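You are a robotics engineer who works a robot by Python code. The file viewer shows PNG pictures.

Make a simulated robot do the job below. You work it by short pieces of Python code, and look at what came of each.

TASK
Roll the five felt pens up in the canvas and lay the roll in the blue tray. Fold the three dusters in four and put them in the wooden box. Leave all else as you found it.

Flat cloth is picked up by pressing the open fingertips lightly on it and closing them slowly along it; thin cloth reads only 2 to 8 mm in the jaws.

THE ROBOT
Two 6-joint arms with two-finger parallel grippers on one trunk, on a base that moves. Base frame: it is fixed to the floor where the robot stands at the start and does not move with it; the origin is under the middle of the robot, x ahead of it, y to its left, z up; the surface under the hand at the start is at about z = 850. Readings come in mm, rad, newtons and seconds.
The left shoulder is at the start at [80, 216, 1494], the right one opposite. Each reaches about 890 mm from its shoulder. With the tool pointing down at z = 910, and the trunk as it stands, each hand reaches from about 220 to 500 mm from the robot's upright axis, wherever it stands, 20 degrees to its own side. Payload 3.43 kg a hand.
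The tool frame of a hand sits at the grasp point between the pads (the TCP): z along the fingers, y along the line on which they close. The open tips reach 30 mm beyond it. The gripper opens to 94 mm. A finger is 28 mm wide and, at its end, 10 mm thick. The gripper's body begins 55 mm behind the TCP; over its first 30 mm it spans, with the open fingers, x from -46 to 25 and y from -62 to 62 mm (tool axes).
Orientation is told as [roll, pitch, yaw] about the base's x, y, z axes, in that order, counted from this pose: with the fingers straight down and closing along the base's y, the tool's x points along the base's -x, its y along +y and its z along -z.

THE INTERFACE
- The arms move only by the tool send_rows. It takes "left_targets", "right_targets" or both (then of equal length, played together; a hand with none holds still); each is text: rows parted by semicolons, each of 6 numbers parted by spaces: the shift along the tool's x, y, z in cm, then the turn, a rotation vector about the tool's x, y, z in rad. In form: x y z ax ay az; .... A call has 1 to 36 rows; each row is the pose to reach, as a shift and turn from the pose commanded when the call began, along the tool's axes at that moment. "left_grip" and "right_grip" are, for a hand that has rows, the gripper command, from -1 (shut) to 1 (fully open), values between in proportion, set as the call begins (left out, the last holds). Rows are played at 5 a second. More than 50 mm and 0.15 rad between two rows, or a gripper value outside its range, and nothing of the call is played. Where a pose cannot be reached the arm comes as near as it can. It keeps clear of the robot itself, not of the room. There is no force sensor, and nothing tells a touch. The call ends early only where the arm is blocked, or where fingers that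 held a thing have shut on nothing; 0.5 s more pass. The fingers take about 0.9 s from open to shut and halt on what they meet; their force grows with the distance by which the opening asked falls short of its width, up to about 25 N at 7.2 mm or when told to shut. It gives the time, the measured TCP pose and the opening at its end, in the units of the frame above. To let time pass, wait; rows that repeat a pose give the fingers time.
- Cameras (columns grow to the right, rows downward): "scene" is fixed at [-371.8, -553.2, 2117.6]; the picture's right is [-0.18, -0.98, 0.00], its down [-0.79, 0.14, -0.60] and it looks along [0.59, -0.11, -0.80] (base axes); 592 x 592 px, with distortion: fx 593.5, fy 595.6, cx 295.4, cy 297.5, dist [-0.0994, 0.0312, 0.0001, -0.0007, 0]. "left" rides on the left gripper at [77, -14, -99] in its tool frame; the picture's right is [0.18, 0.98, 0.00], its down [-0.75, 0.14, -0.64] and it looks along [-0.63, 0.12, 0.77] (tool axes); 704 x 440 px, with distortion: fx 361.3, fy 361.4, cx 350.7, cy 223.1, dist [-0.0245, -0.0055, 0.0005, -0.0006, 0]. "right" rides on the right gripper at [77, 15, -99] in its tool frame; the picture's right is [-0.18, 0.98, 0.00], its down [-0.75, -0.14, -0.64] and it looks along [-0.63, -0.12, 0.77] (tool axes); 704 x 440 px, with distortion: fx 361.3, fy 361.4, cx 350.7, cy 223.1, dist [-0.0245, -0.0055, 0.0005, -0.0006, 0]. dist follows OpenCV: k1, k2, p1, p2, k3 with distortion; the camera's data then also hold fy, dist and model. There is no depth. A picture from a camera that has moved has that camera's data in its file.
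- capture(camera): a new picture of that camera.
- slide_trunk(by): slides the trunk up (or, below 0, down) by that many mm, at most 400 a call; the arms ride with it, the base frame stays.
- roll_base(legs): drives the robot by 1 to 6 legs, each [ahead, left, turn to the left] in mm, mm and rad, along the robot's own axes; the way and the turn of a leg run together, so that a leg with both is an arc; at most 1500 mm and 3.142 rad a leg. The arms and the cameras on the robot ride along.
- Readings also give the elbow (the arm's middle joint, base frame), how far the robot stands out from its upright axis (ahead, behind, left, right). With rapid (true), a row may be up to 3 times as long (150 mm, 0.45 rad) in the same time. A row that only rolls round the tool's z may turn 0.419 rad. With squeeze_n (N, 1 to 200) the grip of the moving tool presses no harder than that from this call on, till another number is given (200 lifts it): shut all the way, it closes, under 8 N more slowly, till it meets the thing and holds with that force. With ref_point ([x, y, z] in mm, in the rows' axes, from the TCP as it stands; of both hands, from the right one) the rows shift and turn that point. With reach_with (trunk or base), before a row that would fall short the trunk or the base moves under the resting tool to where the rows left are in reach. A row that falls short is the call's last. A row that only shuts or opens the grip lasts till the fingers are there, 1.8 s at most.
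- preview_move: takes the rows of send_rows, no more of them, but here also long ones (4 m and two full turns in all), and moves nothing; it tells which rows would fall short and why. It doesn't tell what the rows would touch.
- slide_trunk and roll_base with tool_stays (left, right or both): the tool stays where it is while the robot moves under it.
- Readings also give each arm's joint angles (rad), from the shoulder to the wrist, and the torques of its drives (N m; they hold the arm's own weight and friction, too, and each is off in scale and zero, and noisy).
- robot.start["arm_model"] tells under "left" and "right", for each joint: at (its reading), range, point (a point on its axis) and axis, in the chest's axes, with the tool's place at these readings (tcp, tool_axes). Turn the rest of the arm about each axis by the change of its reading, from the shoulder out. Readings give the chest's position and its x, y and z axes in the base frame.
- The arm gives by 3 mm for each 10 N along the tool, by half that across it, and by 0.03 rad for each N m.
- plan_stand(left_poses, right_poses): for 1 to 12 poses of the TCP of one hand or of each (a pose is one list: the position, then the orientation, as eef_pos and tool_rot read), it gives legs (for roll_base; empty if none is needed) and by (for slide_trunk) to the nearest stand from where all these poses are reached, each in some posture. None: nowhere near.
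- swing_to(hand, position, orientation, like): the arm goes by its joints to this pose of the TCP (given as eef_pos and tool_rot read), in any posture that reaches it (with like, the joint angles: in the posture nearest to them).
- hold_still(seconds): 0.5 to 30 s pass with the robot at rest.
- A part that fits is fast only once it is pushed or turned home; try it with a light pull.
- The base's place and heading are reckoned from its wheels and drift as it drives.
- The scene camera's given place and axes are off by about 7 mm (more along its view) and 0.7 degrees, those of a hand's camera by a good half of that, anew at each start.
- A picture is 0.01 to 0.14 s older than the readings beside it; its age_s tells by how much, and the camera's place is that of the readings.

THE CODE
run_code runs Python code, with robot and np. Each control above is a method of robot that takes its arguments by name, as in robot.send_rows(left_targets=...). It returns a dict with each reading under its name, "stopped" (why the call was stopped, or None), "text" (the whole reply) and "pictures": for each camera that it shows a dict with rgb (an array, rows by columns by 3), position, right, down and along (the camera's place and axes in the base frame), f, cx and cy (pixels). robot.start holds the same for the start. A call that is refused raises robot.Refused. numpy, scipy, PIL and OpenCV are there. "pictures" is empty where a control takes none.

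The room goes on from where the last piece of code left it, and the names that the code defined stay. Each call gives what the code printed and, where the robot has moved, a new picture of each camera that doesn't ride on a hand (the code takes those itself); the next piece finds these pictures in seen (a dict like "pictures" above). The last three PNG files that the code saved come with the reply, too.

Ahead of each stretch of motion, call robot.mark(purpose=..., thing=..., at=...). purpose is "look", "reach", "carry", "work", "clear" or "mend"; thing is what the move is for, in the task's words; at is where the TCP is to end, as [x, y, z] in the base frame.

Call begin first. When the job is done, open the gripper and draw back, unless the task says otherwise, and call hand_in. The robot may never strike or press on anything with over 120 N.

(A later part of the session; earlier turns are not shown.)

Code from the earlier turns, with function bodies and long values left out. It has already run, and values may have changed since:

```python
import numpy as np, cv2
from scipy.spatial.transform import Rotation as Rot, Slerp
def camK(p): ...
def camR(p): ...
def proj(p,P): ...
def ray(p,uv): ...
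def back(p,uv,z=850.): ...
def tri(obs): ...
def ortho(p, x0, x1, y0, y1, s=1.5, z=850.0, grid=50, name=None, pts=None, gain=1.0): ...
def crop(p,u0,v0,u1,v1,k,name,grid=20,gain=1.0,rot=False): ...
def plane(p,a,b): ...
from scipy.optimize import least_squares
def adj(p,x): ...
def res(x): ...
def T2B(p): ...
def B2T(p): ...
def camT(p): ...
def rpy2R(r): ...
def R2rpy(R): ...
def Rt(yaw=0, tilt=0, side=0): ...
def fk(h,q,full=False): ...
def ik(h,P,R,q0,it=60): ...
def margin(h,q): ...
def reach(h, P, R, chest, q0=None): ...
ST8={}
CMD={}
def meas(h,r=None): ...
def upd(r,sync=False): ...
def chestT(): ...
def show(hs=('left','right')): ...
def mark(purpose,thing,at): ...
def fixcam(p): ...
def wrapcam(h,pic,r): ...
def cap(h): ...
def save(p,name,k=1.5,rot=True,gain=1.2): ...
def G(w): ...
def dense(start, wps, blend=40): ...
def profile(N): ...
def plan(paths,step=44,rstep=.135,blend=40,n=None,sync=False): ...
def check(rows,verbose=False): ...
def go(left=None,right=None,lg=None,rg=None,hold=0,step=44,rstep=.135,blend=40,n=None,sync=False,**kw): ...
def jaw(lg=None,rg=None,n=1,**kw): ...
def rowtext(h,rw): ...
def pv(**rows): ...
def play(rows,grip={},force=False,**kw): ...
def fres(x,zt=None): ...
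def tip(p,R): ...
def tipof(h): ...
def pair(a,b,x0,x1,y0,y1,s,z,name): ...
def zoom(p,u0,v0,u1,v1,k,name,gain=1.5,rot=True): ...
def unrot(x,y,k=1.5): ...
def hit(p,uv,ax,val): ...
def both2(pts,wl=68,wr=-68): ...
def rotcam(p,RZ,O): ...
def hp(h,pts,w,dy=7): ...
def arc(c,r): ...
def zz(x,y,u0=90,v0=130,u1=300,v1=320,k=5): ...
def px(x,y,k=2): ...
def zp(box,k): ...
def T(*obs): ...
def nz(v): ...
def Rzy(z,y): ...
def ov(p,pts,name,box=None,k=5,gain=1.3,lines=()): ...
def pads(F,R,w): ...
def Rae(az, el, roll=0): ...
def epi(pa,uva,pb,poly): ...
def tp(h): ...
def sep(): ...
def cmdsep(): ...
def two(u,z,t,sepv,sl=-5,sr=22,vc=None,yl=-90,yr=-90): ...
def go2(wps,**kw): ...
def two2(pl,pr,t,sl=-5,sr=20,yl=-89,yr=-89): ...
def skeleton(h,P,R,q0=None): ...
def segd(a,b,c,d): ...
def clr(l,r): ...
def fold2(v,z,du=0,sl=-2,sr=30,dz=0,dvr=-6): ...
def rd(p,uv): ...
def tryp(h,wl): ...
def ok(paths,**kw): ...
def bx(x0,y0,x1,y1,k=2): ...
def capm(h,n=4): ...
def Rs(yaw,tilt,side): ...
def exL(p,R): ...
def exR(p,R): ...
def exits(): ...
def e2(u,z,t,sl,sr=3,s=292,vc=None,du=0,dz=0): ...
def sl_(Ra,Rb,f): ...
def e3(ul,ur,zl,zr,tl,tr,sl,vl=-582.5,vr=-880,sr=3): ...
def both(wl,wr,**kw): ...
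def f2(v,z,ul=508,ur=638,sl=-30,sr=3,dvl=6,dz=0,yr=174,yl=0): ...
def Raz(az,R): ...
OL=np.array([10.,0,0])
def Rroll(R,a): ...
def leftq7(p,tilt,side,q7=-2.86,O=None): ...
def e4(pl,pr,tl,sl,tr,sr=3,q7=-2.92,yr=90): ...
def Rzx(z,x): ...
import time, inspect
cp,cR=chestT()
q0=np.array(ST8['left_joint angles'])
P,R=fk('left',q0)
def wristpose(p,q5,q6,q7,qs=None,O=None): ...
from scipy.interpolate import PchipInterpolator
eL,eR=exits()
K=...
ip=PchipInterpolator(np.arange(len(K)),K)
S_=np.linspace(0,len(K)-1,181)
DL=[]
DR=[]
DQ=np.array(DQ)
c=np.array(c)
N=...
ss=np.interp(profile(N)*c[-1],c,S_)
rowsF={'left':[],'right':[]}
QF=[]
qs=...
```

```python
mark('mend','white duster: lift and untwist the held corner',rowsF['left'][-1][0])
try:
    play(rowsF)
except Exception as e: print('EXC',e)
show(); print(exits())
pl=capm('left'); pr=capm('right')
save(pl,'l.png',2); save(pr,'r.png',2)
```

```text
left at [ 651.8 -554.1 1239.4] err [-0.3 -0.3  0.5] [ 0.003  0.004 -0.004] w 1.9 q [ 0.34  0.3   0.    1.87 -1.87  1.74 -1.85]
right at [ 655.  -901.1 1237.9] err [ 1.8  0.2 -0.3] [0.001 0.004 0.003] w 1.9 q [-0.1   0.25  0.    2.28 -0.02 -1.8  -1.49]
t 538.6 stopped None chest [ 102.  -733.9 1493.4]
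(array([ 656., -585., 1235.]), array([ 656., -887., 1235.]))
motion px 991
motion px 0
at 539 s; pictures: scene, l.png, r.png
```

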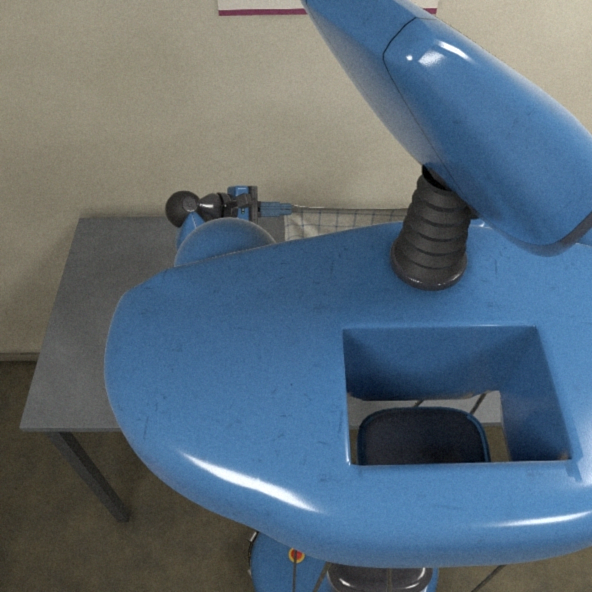

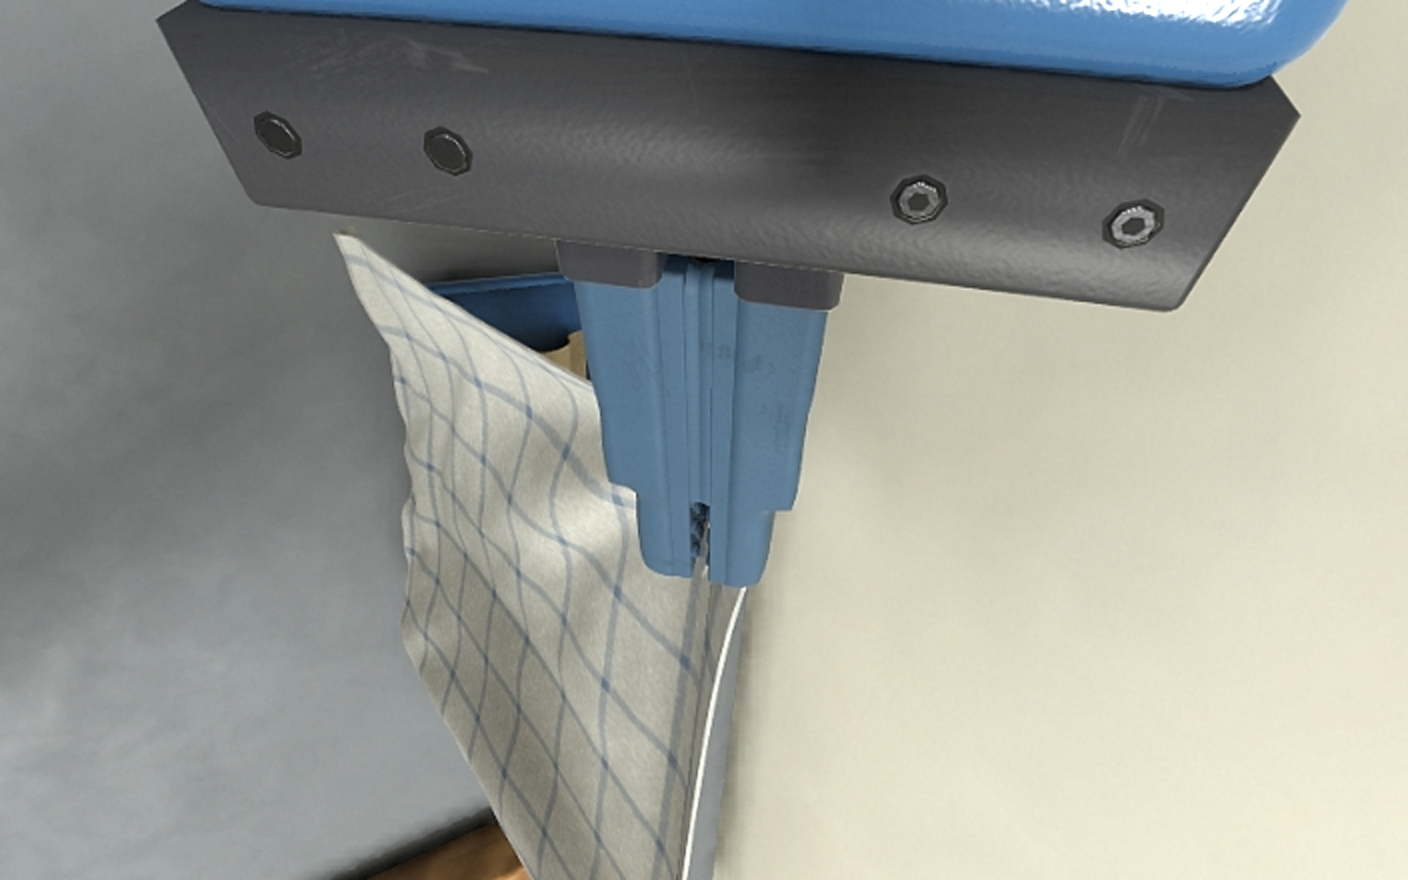

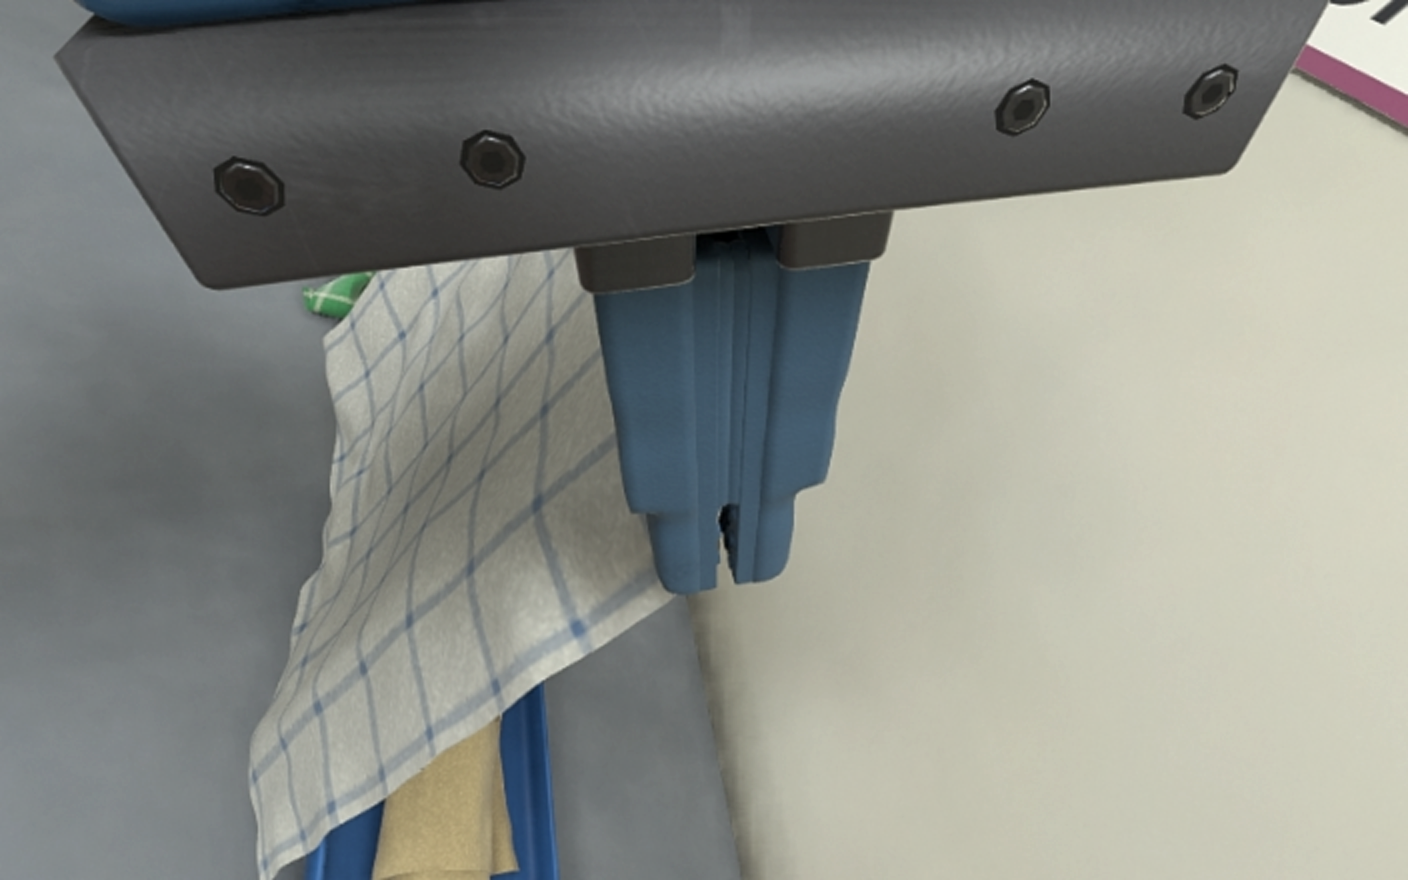

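```python
for p,pts in [(pl,[(338,235),(388,340),(405,440),(402,520),(400,630),(420,668)]),(pr,[(325,338),(330,480),(322,560),(300,600),(250,760),(260,878)])]:
    for z in (900,):
        print([back(p,px(*q),z).round() for q in pts])
W=[e2(643,1194,42,-63,s=303,vc=-735),e2(601,1151,36,-63,s=303,vc=-735),e2(513,1065,24,-63,s=303,vc=-735),e2(418,975,8,-61,s=303,vc=-735)]
rows,ff,t=both([w[0] for w in W],[w[1] for w in W],step=30); print(len(rows['left']),t); check(rows,True)
```

```text
[array([ 656., -568.,  900.]), array([ 677., -628.,  900.]), array([ 683., -692.,  900.]), array([ 677., -747.,  900.]), array([ 669., -831.,  900.]), array([ 680., -868.,  900.])]
[array([ 658., -521.,  900.]), array([ 682., -650.,  900.]), array([ 687., -711.,  900.]), array([ 680., -740.,  900.]), array([ 673., -830.,  900.]), array([ 687., -880.,  900.])]
14 every row is in reach
left 14 rows; margin 0.03 jump 0.05 end [ 0.57 -0.24  0.    1.76 -2.15  1.98 -2.03]
right 14 rows; margin 0.24 jump 0.08 end [-0.18 -0.4   0.    2.2   0.03 -1.65 -1.39]
at 539 s; pictures: scene
```

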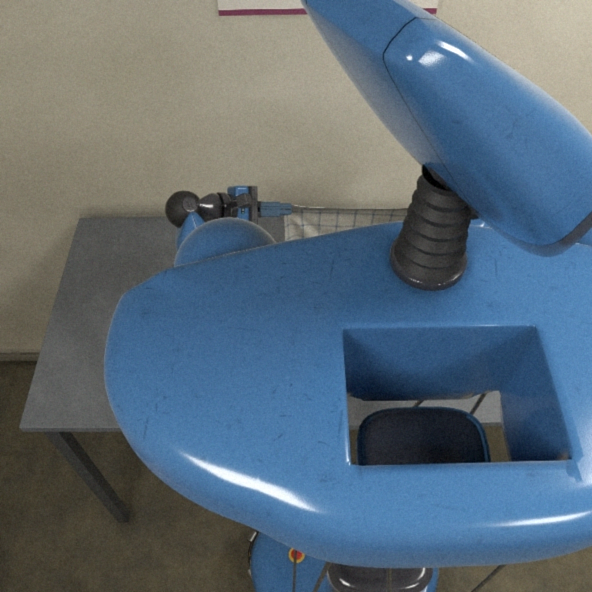

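```python
mark('work','white duster: lay it out flat',W[-1][0][0])
try: play(rows)
except Exception as e: print('EXC',e)
show(); print(exits())
pl=capm('left'); pr=capm('right')
save(pl,'l.png',2); save(pr,'r.png',2)
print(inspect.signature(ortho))
ortho(pl,380,740,-960,-520,2.0,851,name='o.png')
```

```text
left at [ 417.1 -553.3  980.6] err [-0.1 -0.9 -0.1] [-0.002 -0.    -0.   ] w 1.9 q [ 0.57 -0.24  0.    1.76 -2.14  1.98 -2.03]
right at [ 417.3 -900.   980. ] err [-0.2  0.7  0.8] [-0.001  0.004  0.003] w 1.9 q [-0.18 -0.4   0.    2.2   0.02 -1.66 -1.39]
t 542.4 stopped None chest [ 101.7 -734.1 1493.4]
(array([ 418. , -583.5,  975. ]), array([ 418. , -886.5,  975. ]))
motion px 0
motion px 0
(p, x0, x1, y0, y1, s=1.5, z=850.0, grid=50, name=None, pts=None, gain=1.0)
at 543 s; pictures: scene, l.png, r.png, o.png
```

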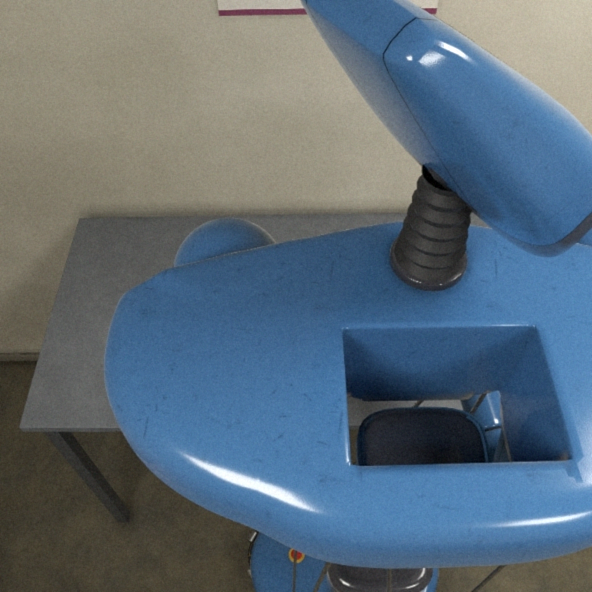

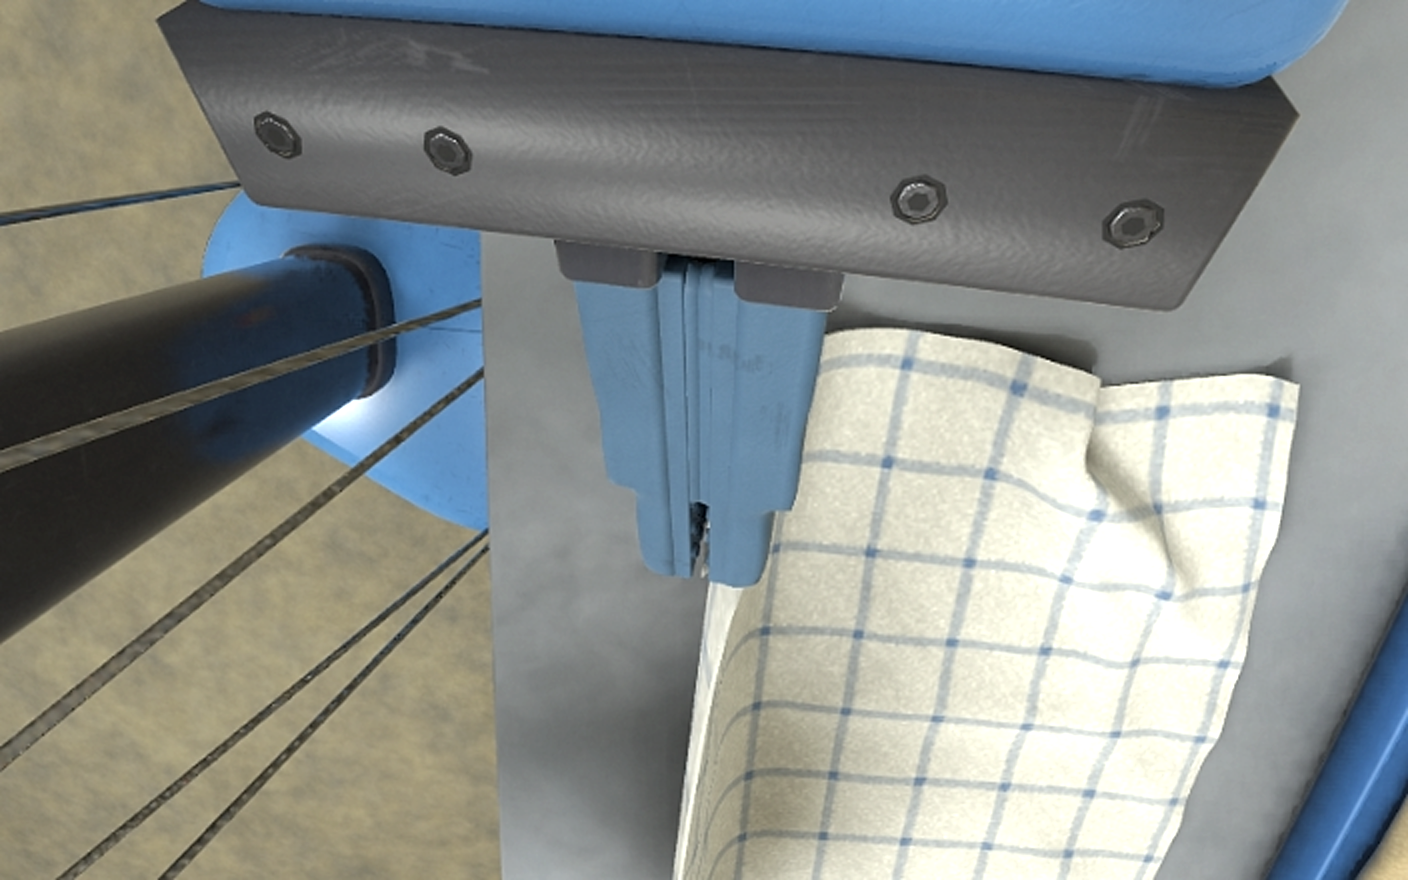

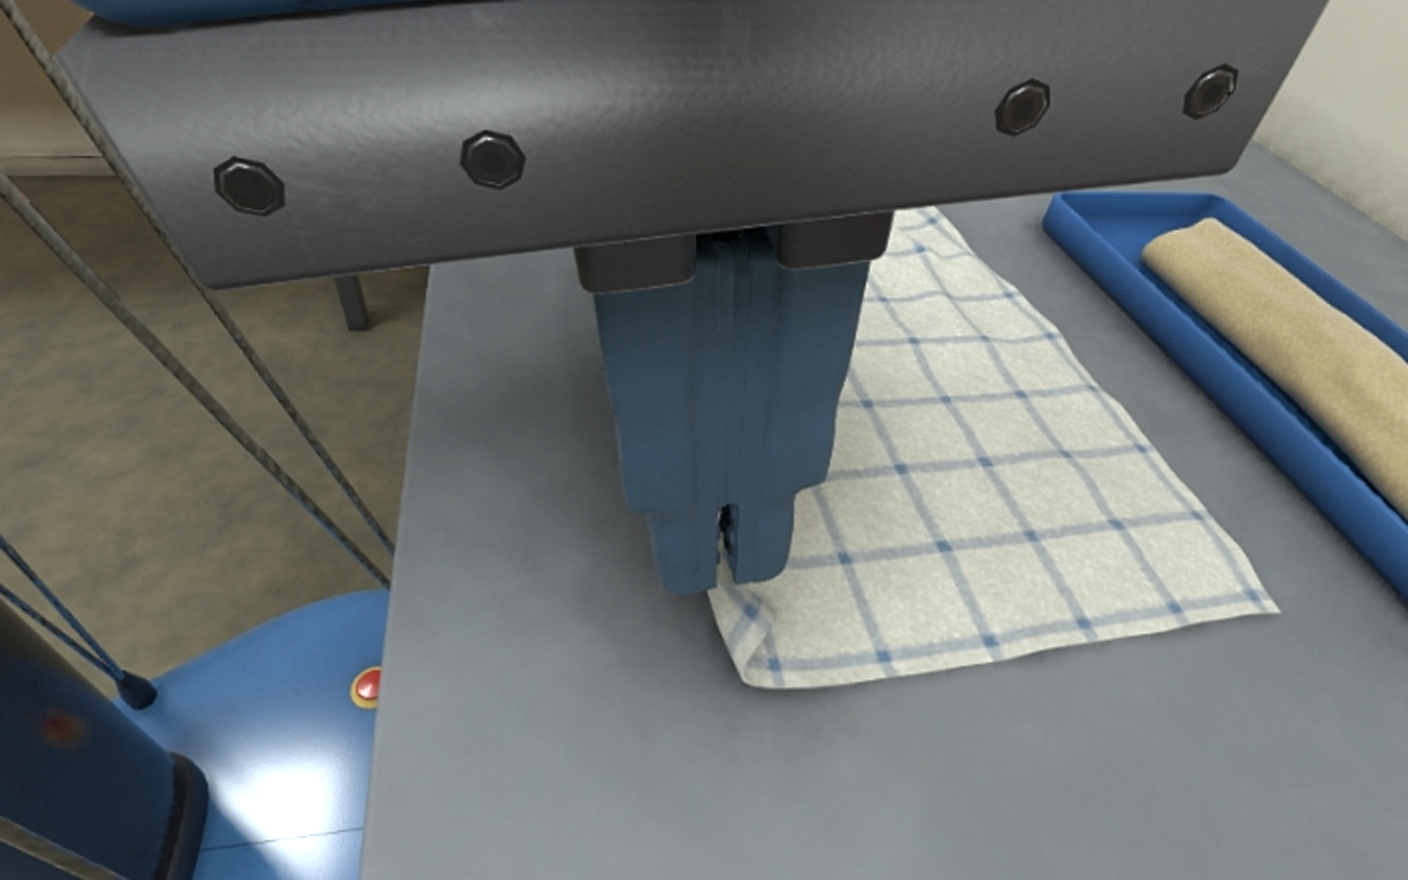

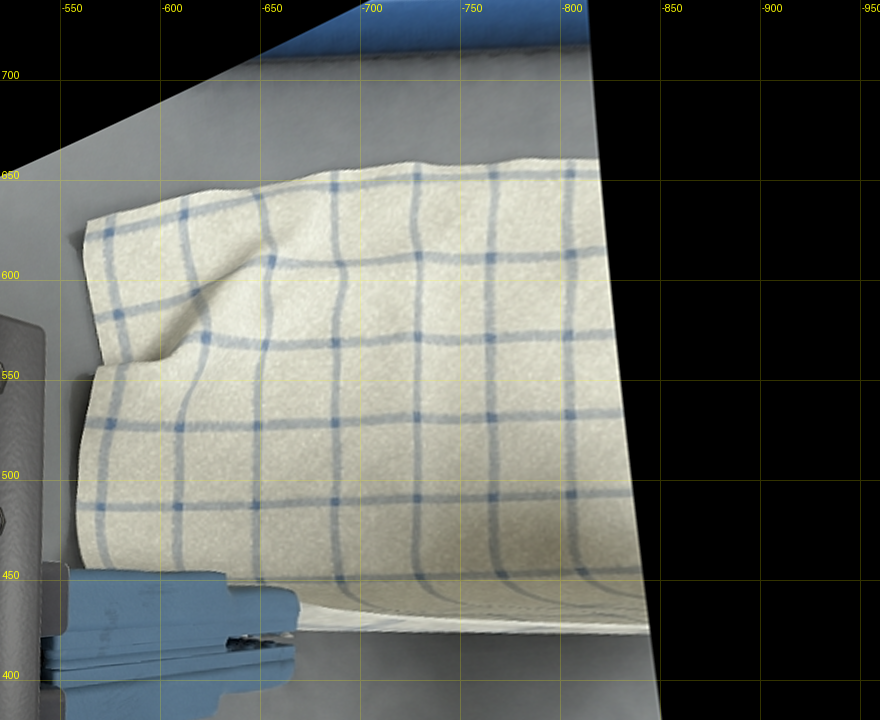

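```python
for (u,z,t,s) in [(372,1000,10,-54),(360,990,10,-54),(372,1000,14,-56)]:
    w=e2(u,z,t,s,s=303,vc=-735)
    print(u,z,reach('left',*w[0],cp,np.array(ST8['left_joint angles'])),reach('right',*w[1],cp,np.array(ST8['right_joint angles'])), pv(left=[w[0]],right=[w[1]])[:200])
```

```text
372 1000 (array([ 0.66, -0.4 ,  0.  ,  2.03, -2.24,  2.01, -2.06]), 9.3, 0.0, array([  97., -584., 1145.])) (array([-0.24, -0.55,  0.  ,  2.36,  0.01, -1.63, -1.33]), 0.0, 0.2, array([  28., -987., 1165.])) left hand would fall short: row 1 (row 1: the arm would meet the robot's body; short by 39.0 mm and 0.105 rad; the last pose is in reach with the trunk moved by -550.0 mm; with reach_with the robot lo
360 990 (array([ 0.7 , -0.42,  0.  ,  2.02, -2.26,  2.01, -2.12]), 10.3, 0.0, array([  93., -592., 1148.])) (array([-0.26, -0.59,  0.  ,  2.35,  0.01, -1.58, -1.31]), 0.0, 0.21, array([  16., -994., 1172.])) left hand would fall short: row 1 (row 1: the arm would meet the robot's body; short by 46.0 mm and 0.105 rad; the last pose is in reach with the trunk moved by -550.0 mm; with reach_with the robot lo
372 1000 (array([ 0.7 , -0.4 ,  0.  ,  2.01, -2.2 ,  2.01, -2.15]), 8.1, 0.0, array([  98., -588., 1146.])) (array([-0.27, -0.6 ,  0.  ,  2.38, -0.01, -1.53, -1.31]), 0.0, 0.19, array([  14., -995., 1173.])) left hand would fall short: row 1 (row 1: the arm would meet the robot's body; short by 40.0 mm and 0.105 rad; the last pose is in reach with the trunk moved by -550.0 mm; with reach_with the robot lo
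at 543 s; pictures: scene
```

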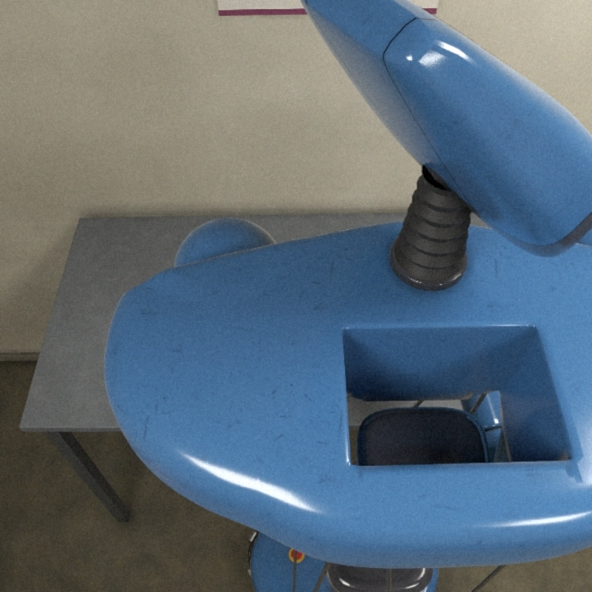

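```python
for (u,z,t,s) in [(418,1050,8,-50),(418,1050,0,-45),(425,1060,4,-48),(435,1070,8,-50),(400,1020,-5,-40),(385,1000,-10,-35),(370,980,-10,-35),(380,960,-8,-40),(450,1090,12,-52)]:
    w=e2(u,z,t,s,s=303,vc=-735)
    print(u,z,t,s,reach('left',*w[0],cp,np.array(ST8['left_joint angles'])),reach('right',*w[1],cp,np.array(ST8['right_joint angles']))[:3], pv(left=[w[0]],right=[w[1]])[:110])
```

```text
418 1050 8 -50 (array([ 0.51, -0.28,  0.  ,  2.15, -2.2 ,  2.01, -1.76]), 14.7, 0.0, array([ 124., -551., 1135.])) (array([-0.18, -0.34,  0.  ,  2.4 ,  0.03, -1.92, -1.38]), 0.0, 0.09) left hand would fall short: row 1 (row 1: joint 5 at its end (1 is at the shoulder); short by 31.0 mm and 0.07
418 1050 0 -45 (array([ 0.43, -0.24,  0.  ,  2.17, -2.29,  2.01, -1.6 ]), 33.8, 0.0, array([ 136., -539., 1133.])) (array([-0.16, -0.25,  0.  ,  2.34,  0.06, -2.01, -1.38]), 21.9, 0.0) left hand would fall short: row 1 (row 1: joint 5 at its end (1 is at the shoulder); short by 47.0 mm and 0.17
425 1060 4 -48 (array([ 0.46, -0.24,  0.  ,  2.17, -2.22,  2.01, -1.64]), 27.6, 0.0, array([ 137., -540., 1133.])) (array([-0.16, -0.26,  0.  ,  2.38,  0.05, -2.01, -1.39]), 10.5, 0.0) left hand would fall short: row 1 (row 1: joint 5 at its end (1 is at the shoulder); short by 52.0 mm and 0.14
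435 1070 8 -50 (array([ 0.48, -0.23,  0.  ,  2.17, -2.17,  2.01, -1.68]), 20.2, 0.0, array([ 140., -540., 1132.])) (array([-0.17, -0.26,  0.  ,  2.41,  0.03, -2.  , -1.39]), 0.0, 0.0) left hand would fall short: row 1 (row 1: joint 5 at its end (1 is at the shoulder); short by 46.0 mm and 0.08
400 1020 -5 -40 (array([ 0.38, -0.27,  0.  ,  2.15, -2.41,  2.01, -1.61]), 30.2, 0.0, array([ 124., -541., 1135.])) (array([-0.16, -0.28,  0.  ,  2.27,  0.07, -2.01, -1.38]), 14.9, 0.0) left hand would fall short: row 1 (row 1: joint 5 at its end (1 is at the shoulder); short by 32.0 mm and 0.22
385 1000 -10 -35 (array([ 0.32, -0.29,  0.  ,  2.13, -2.52,  2.01, -1.58]), 31.8, 0.0, array([ 118., -539., 1135.])) (array([-0.16, -0.29,  0.  ,  2.2 ,  0.09, -2.01, -1.37]), 18.3, 0.0) left hand would fall short: row 1 (row 1: joint 5 at its end (1 is at the shoulder); short by 25.0 mm and 0.27
370 980 -10 -35 (array([ 0.34, -0.34,  0.  ,  2.1 , -2.55,  2.01, -1.65]), 16.6, 0.0, array([ 102., -546., 1139.])) (array([-0.17, -0.35,  0.  ,  2.18,  0.09, -1.99, -1.37]), 0.0, 0.02) left hand would fall short: row 1 (row 1: joint 5 at its end (1 is at the shoulder); short by 18.0 mm and 0.20
380 960 -8 -40 (array([ 0.4 , -0.32,  0.  ,  1.99, -2.49,  2.  , -1.74]), 0.0, 0.0, array([ 109., -548., 1138.])) (array([-0.17, -0.34,  0.  ,  2.12,  0.08, -1.9 , -1.38]), 0.0, 0.11) every row is in reach
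450 1090 12 -52 (array([ 0.48, -0.2 ,  0.  ,  2.18, -2.11,  2.01, -1.67]), 16.2, 0.0, array([ 151., -534., 1131.])) (array([-0.17, -0.23,  0.  ,  2.45,  0.02, -2.  , -1.4 ]), 0.0, 0.0) left hand would fall short: row 1 (row 1: joint 5 at its end (1 is at the shoulder); short by 52.0 mm and 0.07
at 543 s; pictures: scene
```

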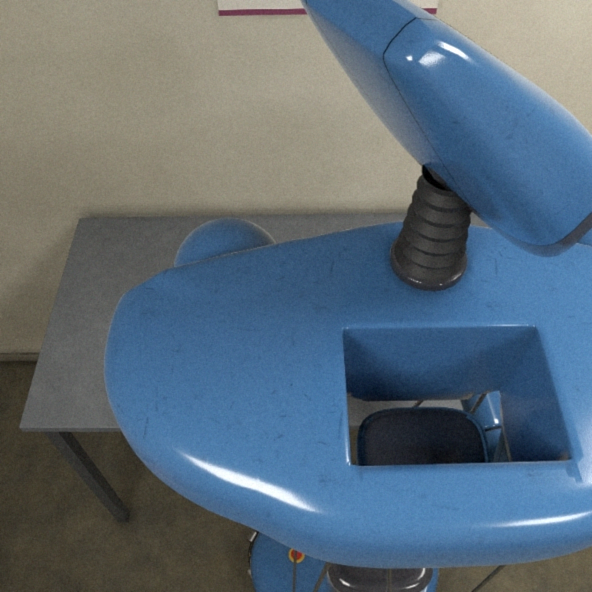

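```python
for (u,z,t,s) in [(345,955,0,-30),(345,955,-6,-30),(345,955,5,-25),(335,935,0,-30),(335,935,-8,-32),(345,965,0,-22),(325,925,-6,-30)]:
    w=e2(u,z,t,s,s=303,vc=-735)
    print(u,z,t,s,reach('left',*w[0],cp,np.array(ST8['left_joint angles'])),reach('right',*w[1],cp,np.array(ST8['right_joint angles']))[:3], pv(left=[w[0]],right=[w[1]])[:130])
```

```text
345 955 0 -30 (array([ 0.36, -0.51,  0.  ,  2.18, -2.64,  1.83, -1.83]), 0.0, 0.18, array([  45., -569., 1159.])) (array([-0.23, -0.53,  0.  ,  2.22,  0.05, -1.68, -1.34]), 0.0, 0.33) left hand would fall short: row 1 (row 1: the arm would meet the robot's body; short by 56.0 mm and 0.419 rad; no clear posture re
345 955 -6 -30 (array([ 0.32, -0.45,  0.  ,  2.14, -2.65,  1.92, -1.74]), 0.0, 0.09, array([  62., -558., 1152.])) (array([-0.2 , -0.47,  0.  ,  2.18,  0.07, -1.81, -1.35]), 0.0, 0.2) left hand would fall short: row 1 (row 1: the arm would meet the robot's body; short by 48.0 mm and 0.401 rad; another posture of 
345 955 5 -25 (array([ 0.29, -0.58,  0.  ,  2.24, -2.7 ,  1.7 , -1.83]), 0.0, 0.17, array([  20., -566., 1170.])) (array([-0.26, -0.58,  0.  ,  2.25,  0.03, -1.56, -1.32]), 0.0, 0.32) left hand would fall short: row 1 (row 1: the arm would meet the robot's body; short by 61.0 mm and 0.524 rad; the last pose is in
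335 935 0 -30 (array([ 0.38, -0.54,  0.  ,  2.13, -2.65,  1.78, -1.89]), 0.0, 0.22, array([  39., -575., 1163.])) (array([-0.24, -0.56,  0.  ,  2.17,  0.05, -1.6 , -1.33]), 0.0, 0.39) left hand would fall short: row 1 (row 1: the arm would meet the robot's body; short by 69.0 mm and 0.454 rad; no clear posture re
335 935 -8 -32 (array([ 0.36, -0.45,  0.  ,  2.06, -2.64,  1.91, -1.79]), 0.0, 0.1, array([  64., -562., 1152.])) (array([-0.21, -0.47,  0.  ,  2.12,  0.08, -1.77, -1.35]), 0.0, 0.23) left hand would fall short: row 1 (row 1: the arm would meet the robot's body; short by 58.0 mm and 0.401 rad; another posture of 
345 965 0 -22 (array([ 0.19, -0.53,  0.  ,  2.27, -2.75,  1.8 , -1.69]), 0.0, 0.11, array([  32., -548., 1163.])) (array([-0.23, -0.53,  0.  ,  2.25,  0.05, -1.71, -1.33]), 0.0, 0.3) left hand would fall short: row 1 (row 1: the arm would meet the robot's body; short by 58.0 mm and 0.541 rad; another posture of 
325 925 -6 -30 (array([ 0.36, -0.5 ,  0.  ,  2.08, -2.67,  1.84, -1.83]), 0.0, 0.17, array([  48., -568., 1158.])) (array([-0.23, -0.52,  0.  ,  2.12,  0.08, -1.69, -1.34]), 0.0, 0.32) left hand would fall short: row 1 (row 1: the arm would meet the robot's body; short by 74.0 mm and 0.454 rad; no clear posture re
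at 543 s; pictures: scene
```

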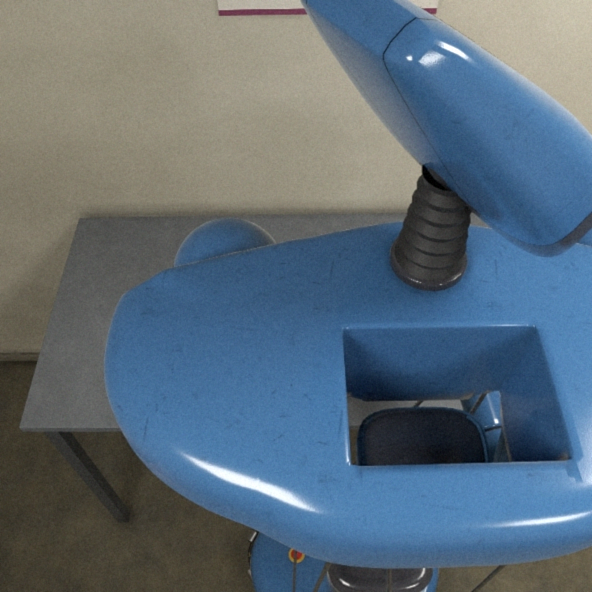

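```python
W=[e2(450,1040,22,-58,s=303,vc=-735),e2(500,1118,33,-57,s=303,vc=-735)]
for w in W: print(reach('left',*w[0],cp,np.array(ST8['left_joint angles'])),reach('right',*w[1],cp,np.array(ST8['right_joint angles']))[:3])
rows,ff,t=both([w[0] for w in W],[w[1] for w in W],step=30); print(len(rows['left']),t); check(rows,True)
if 'every row' in t:
    mark('mend','white duster: lift the ruck out',W[-1][0][0])
    try: play(rows)
    except Exception as e: print('EXC',e)
    show()
    pl=capm('left'); pr=capm('right')
    save(pl,'l.png',2); save(pr,'r.png',2)
    ortho(pl,380,740,-960,-520,2.0,851,name='o.png')
```

```text
(array([ 0.55, -0.25,  0.  ,  1.98, -2.06,  1.93, -2.03]), 0.0, 0.08, array([ 135., -547., 1133.])) (array([-0.2 , -0.42,  0.  ,  2.38, -0.02, -1.57, -1.39]), 0.0, 0.19)
(array([ 0.5 , -0.15,  0.  ,  2.12, -1.97,  1.88, -1.93]), 0.0, 0.13, array([ 165., -527., 1130.])) (array([-0.18, -0.3 ,  0.  ,  2.5 , -0.05, -1.62, -1.42]), 0.0, 0.07)
7 every row is in reach
left 7 rows; margin 0.04 jump 0.09 end [ 0.49 -0.15  0.    2.12 -1.97  1.88 -1.93]
right 7 rows; margin 0.07 jump 0.07 end [-0.18 -0.3   0.    2.5  -0.05 -1.62 -1.42]
left at [ 495.2 -553.7 1125.1] err [-0.5 -0.8  0.4] [-0.004  0.001 -0.004] w 1.9 q [ 0.49 -0.15  0.    2.12 -1.96  1.88 -1.93]
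right at [ 498.4 -900.2 1122.8] err [0.7 0.6 1.2] [0.003 0.004 0.003] w 1.9 q [-0.18 -0.29  0.    2.5  -0.04 -1.63 -1.42]
t 544.4 stopped None chest [ 101.9 -734.  1493.4]
motion px 0
motion px 0
at 545 s; pictures: scene, l.png, r.png, o.png
```

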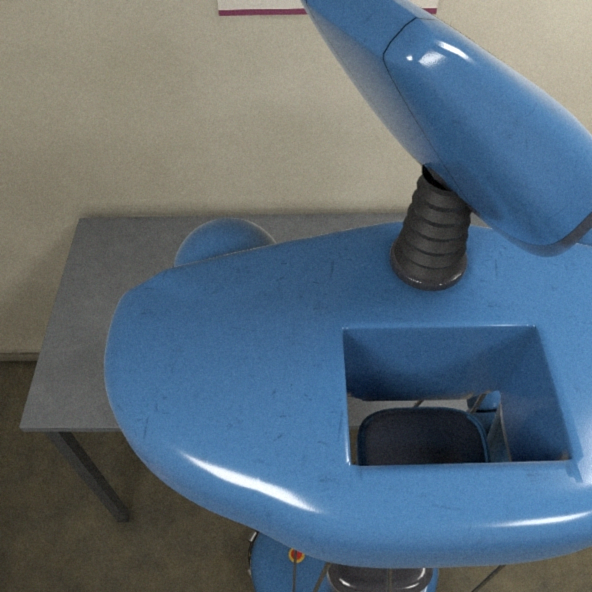

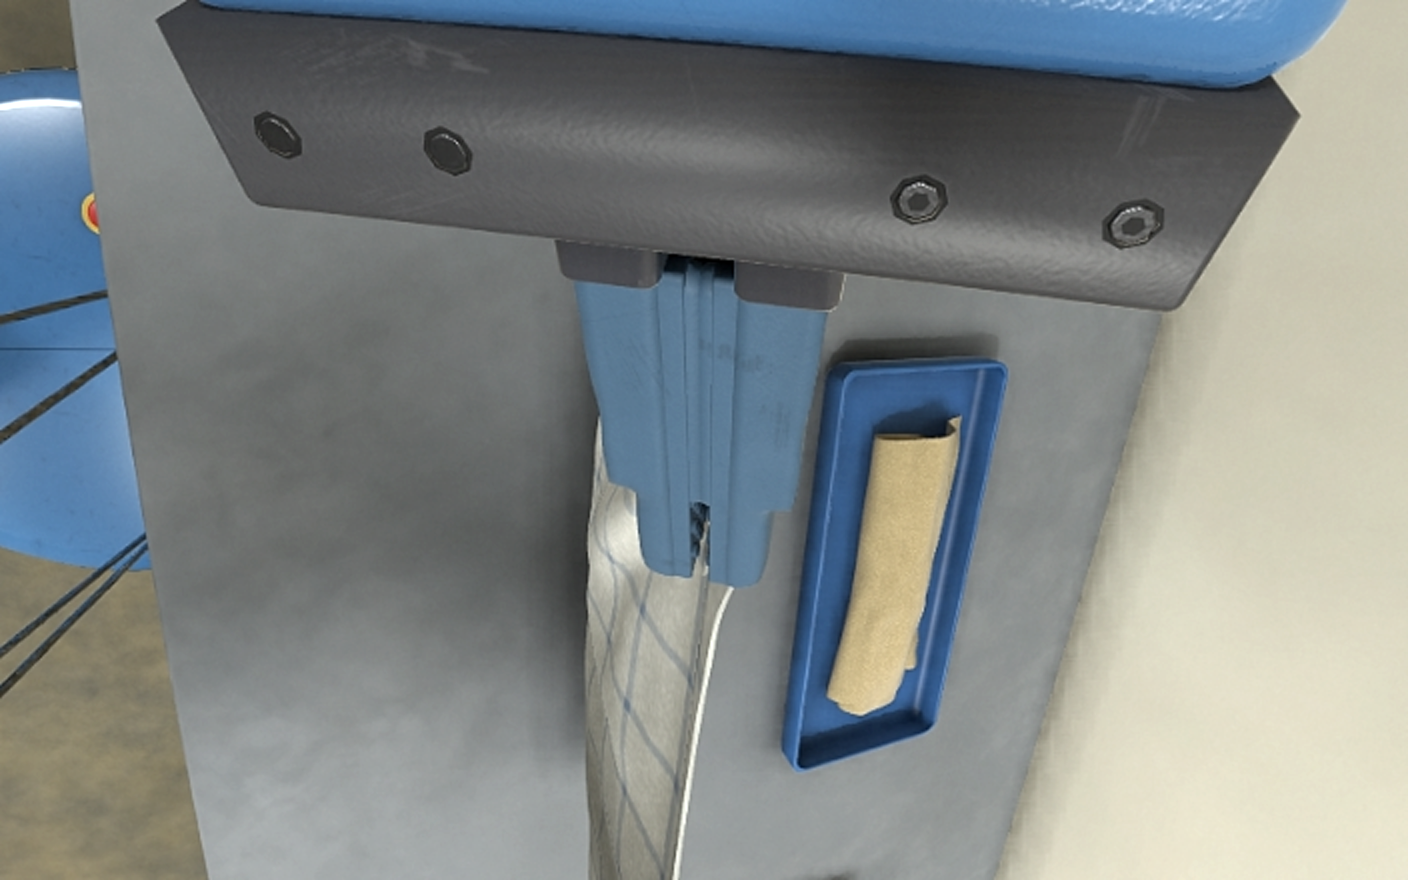

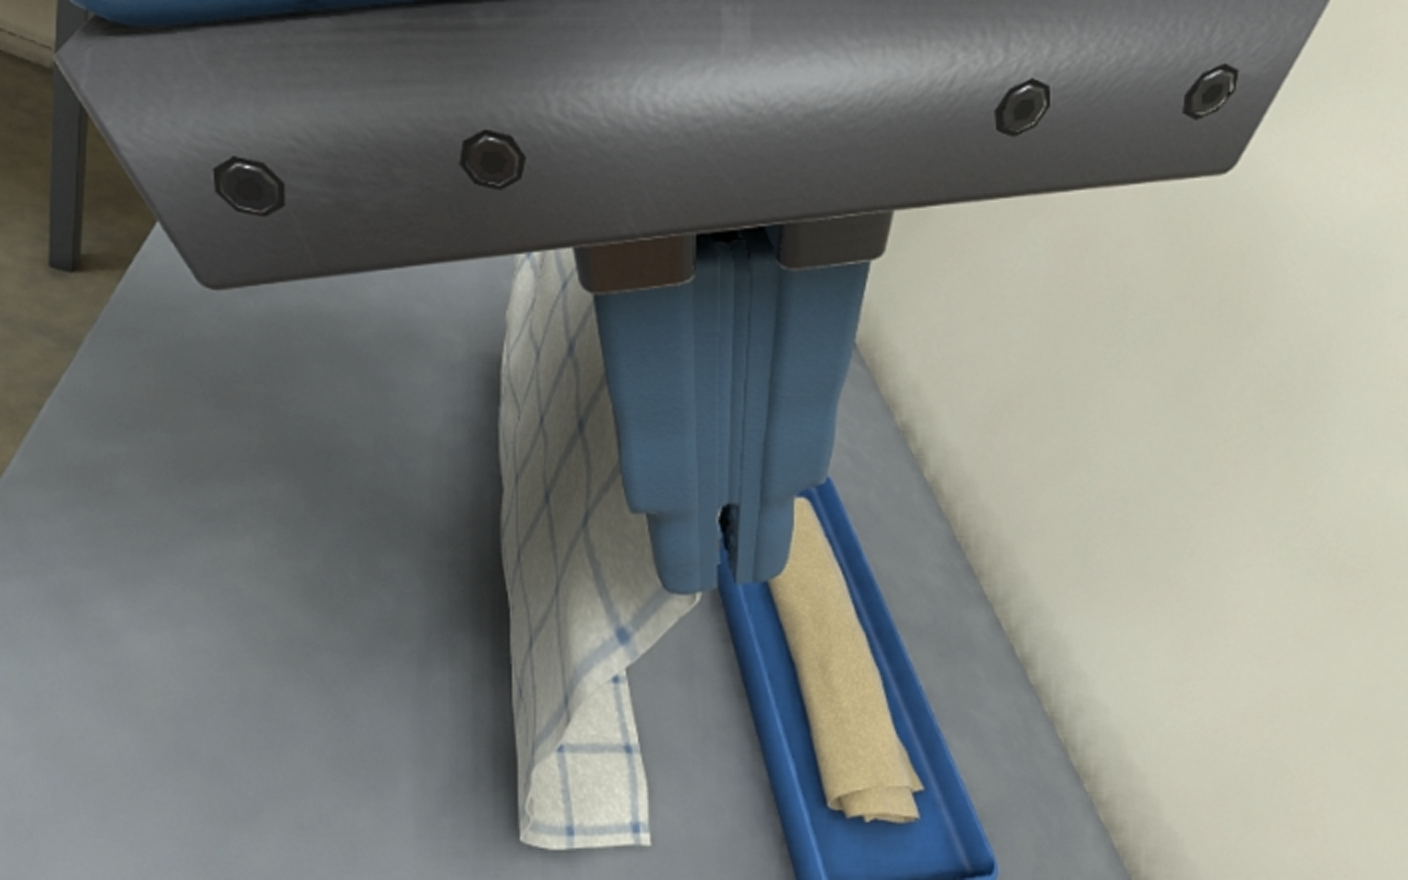

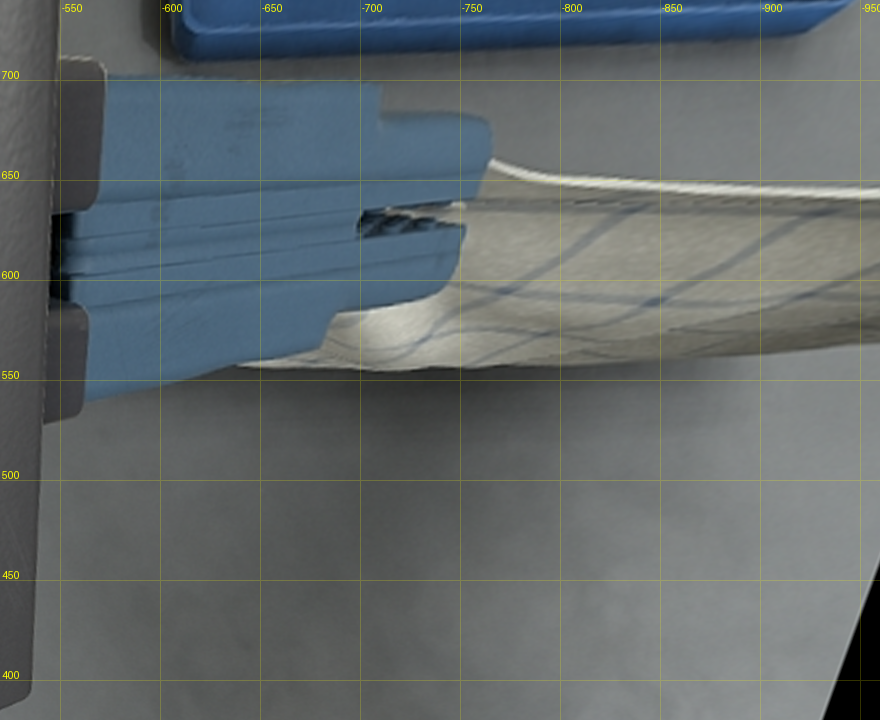

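```python
print([back(pr,px(*q),851).round() for q in [(650,845),(626,670),(540,848)]])
print([back(pl,px(*q),860).round() for q in [(600,420),(588,540),(586,700),(588,870)]])
print([back(pr,px(*q),860).round() for q in [(520,255),(503,350),(500,450),(508,600),(520,830)]])
```

```text
[array([ 638., -888.,  851.]), array([ 637., -796.,  851.]), array([ 581., -887.,  851.])]
[array([ 556., -638.,  860.]), array([ 553., -713.,  860.]), array([ 557., -829.,  860.]), array([ 566., -981.,  860.])]
[array([ 574., -423.,  860.]), array([ 560., -558.,  860.]), array([ 558., -659.,  860.]), array([ 564., -767.,  860.]), array([ 569., -882.,  860.])]
at 545 s; pictures: none, as the robot has not moved
```

```python
W=[e2(484,1108,31,-56,s=303,vc=-735),e2(438,1035,17,-54,s=303,vc=-735),e2(398,968,-3,-46,s=303,vc=-735)]
for w in W: print(reach('left',*w[0],cp,np.array(ST8['left_joint angles'])),reach('right',*w[1],cp,np.array(ST8['right_joint angles']))[:3])
rows,ff,t=both([w[0] for w in W],[w[1] for w in W],step=28,blend=15); print(len(rows['left']),t); 
if check(rows,True) and 'every row' in t:
    mark('work','white duster: lay it out flat',W[-1][0][0])
    try: play(rows)
    except Exception as e: print('EXC',e)
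    show()
    pl=capm('left'); pr=capm('right')
    save(pr,'r.png',2)
    ortho(pl,380,740,-960,-520,2.0,851,name='o.png');ortho(pr,380,740,-960,-520,2.0,851,name='o2.png')
```

```text
(array([ 0.51, -0.2 ,  0.  ,  2.14, -1.99,  1.9 , -1.94]), 0.0, 0.11, array([ 152., -535., 1131.])) (array([-0.19, -0.34,  0.  ,  2.5 , -0.05, -1.63, -1.41]), 0.0, 0.06)
(array([ 0.54, -0.28,  0.  ,  2.04, -2.14,  1.95, -1.95]), 0.0, 0.06, array([ 126., -551., 1135.])) (array([-0.19, -0.4 ,  0.  ,  2.37, -0.  , -1.67, -1.39]), 0.0, 0.19)
(array([ 0.46, -0.29,  0.  ,  1.94, -2.38,  1.99, -1.81]), 0.0, 0.02, array([ 120., -549., 1136.])) (array([-0.17, -0.34,  0.  ,  2.14,  0.06, -1.84, -1.39]), 0.0, 0.16)
8 every row is in reach
left 8 rows; margin 0.02 jump 0.08 end [ 0.45 -0.29  0.    1.94 -2.38  1.98 -1.81]
right 8 rows; margin 0.06 jump 0.08 end [-0.16 -0.35  0.    2.15  0.06 -1.84 -1.39]
left at [ 398.6 -556.3  981.5] err [-0.1 -1.3 -0.1] [-0.004 -0.004 -0.003] w 1.9 q [ 0.45 -0.29  0.    1.94 -2.38  1.98 -1.81]
right at [ 397.8 -899.5  975. ] err [-0.4  1.3  2.7] [0.004 0.002 0.003] w 1.9 q [-0.16 -0.34  0.    2.15  0.07 -1.86 -1.39]
t 546.9 stopped None chest [ 101.3 -734.1 1493.4]
motion px 8673
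motion px 0
at 547 s; pictures: scene, r.png, o.png, o2.png
```

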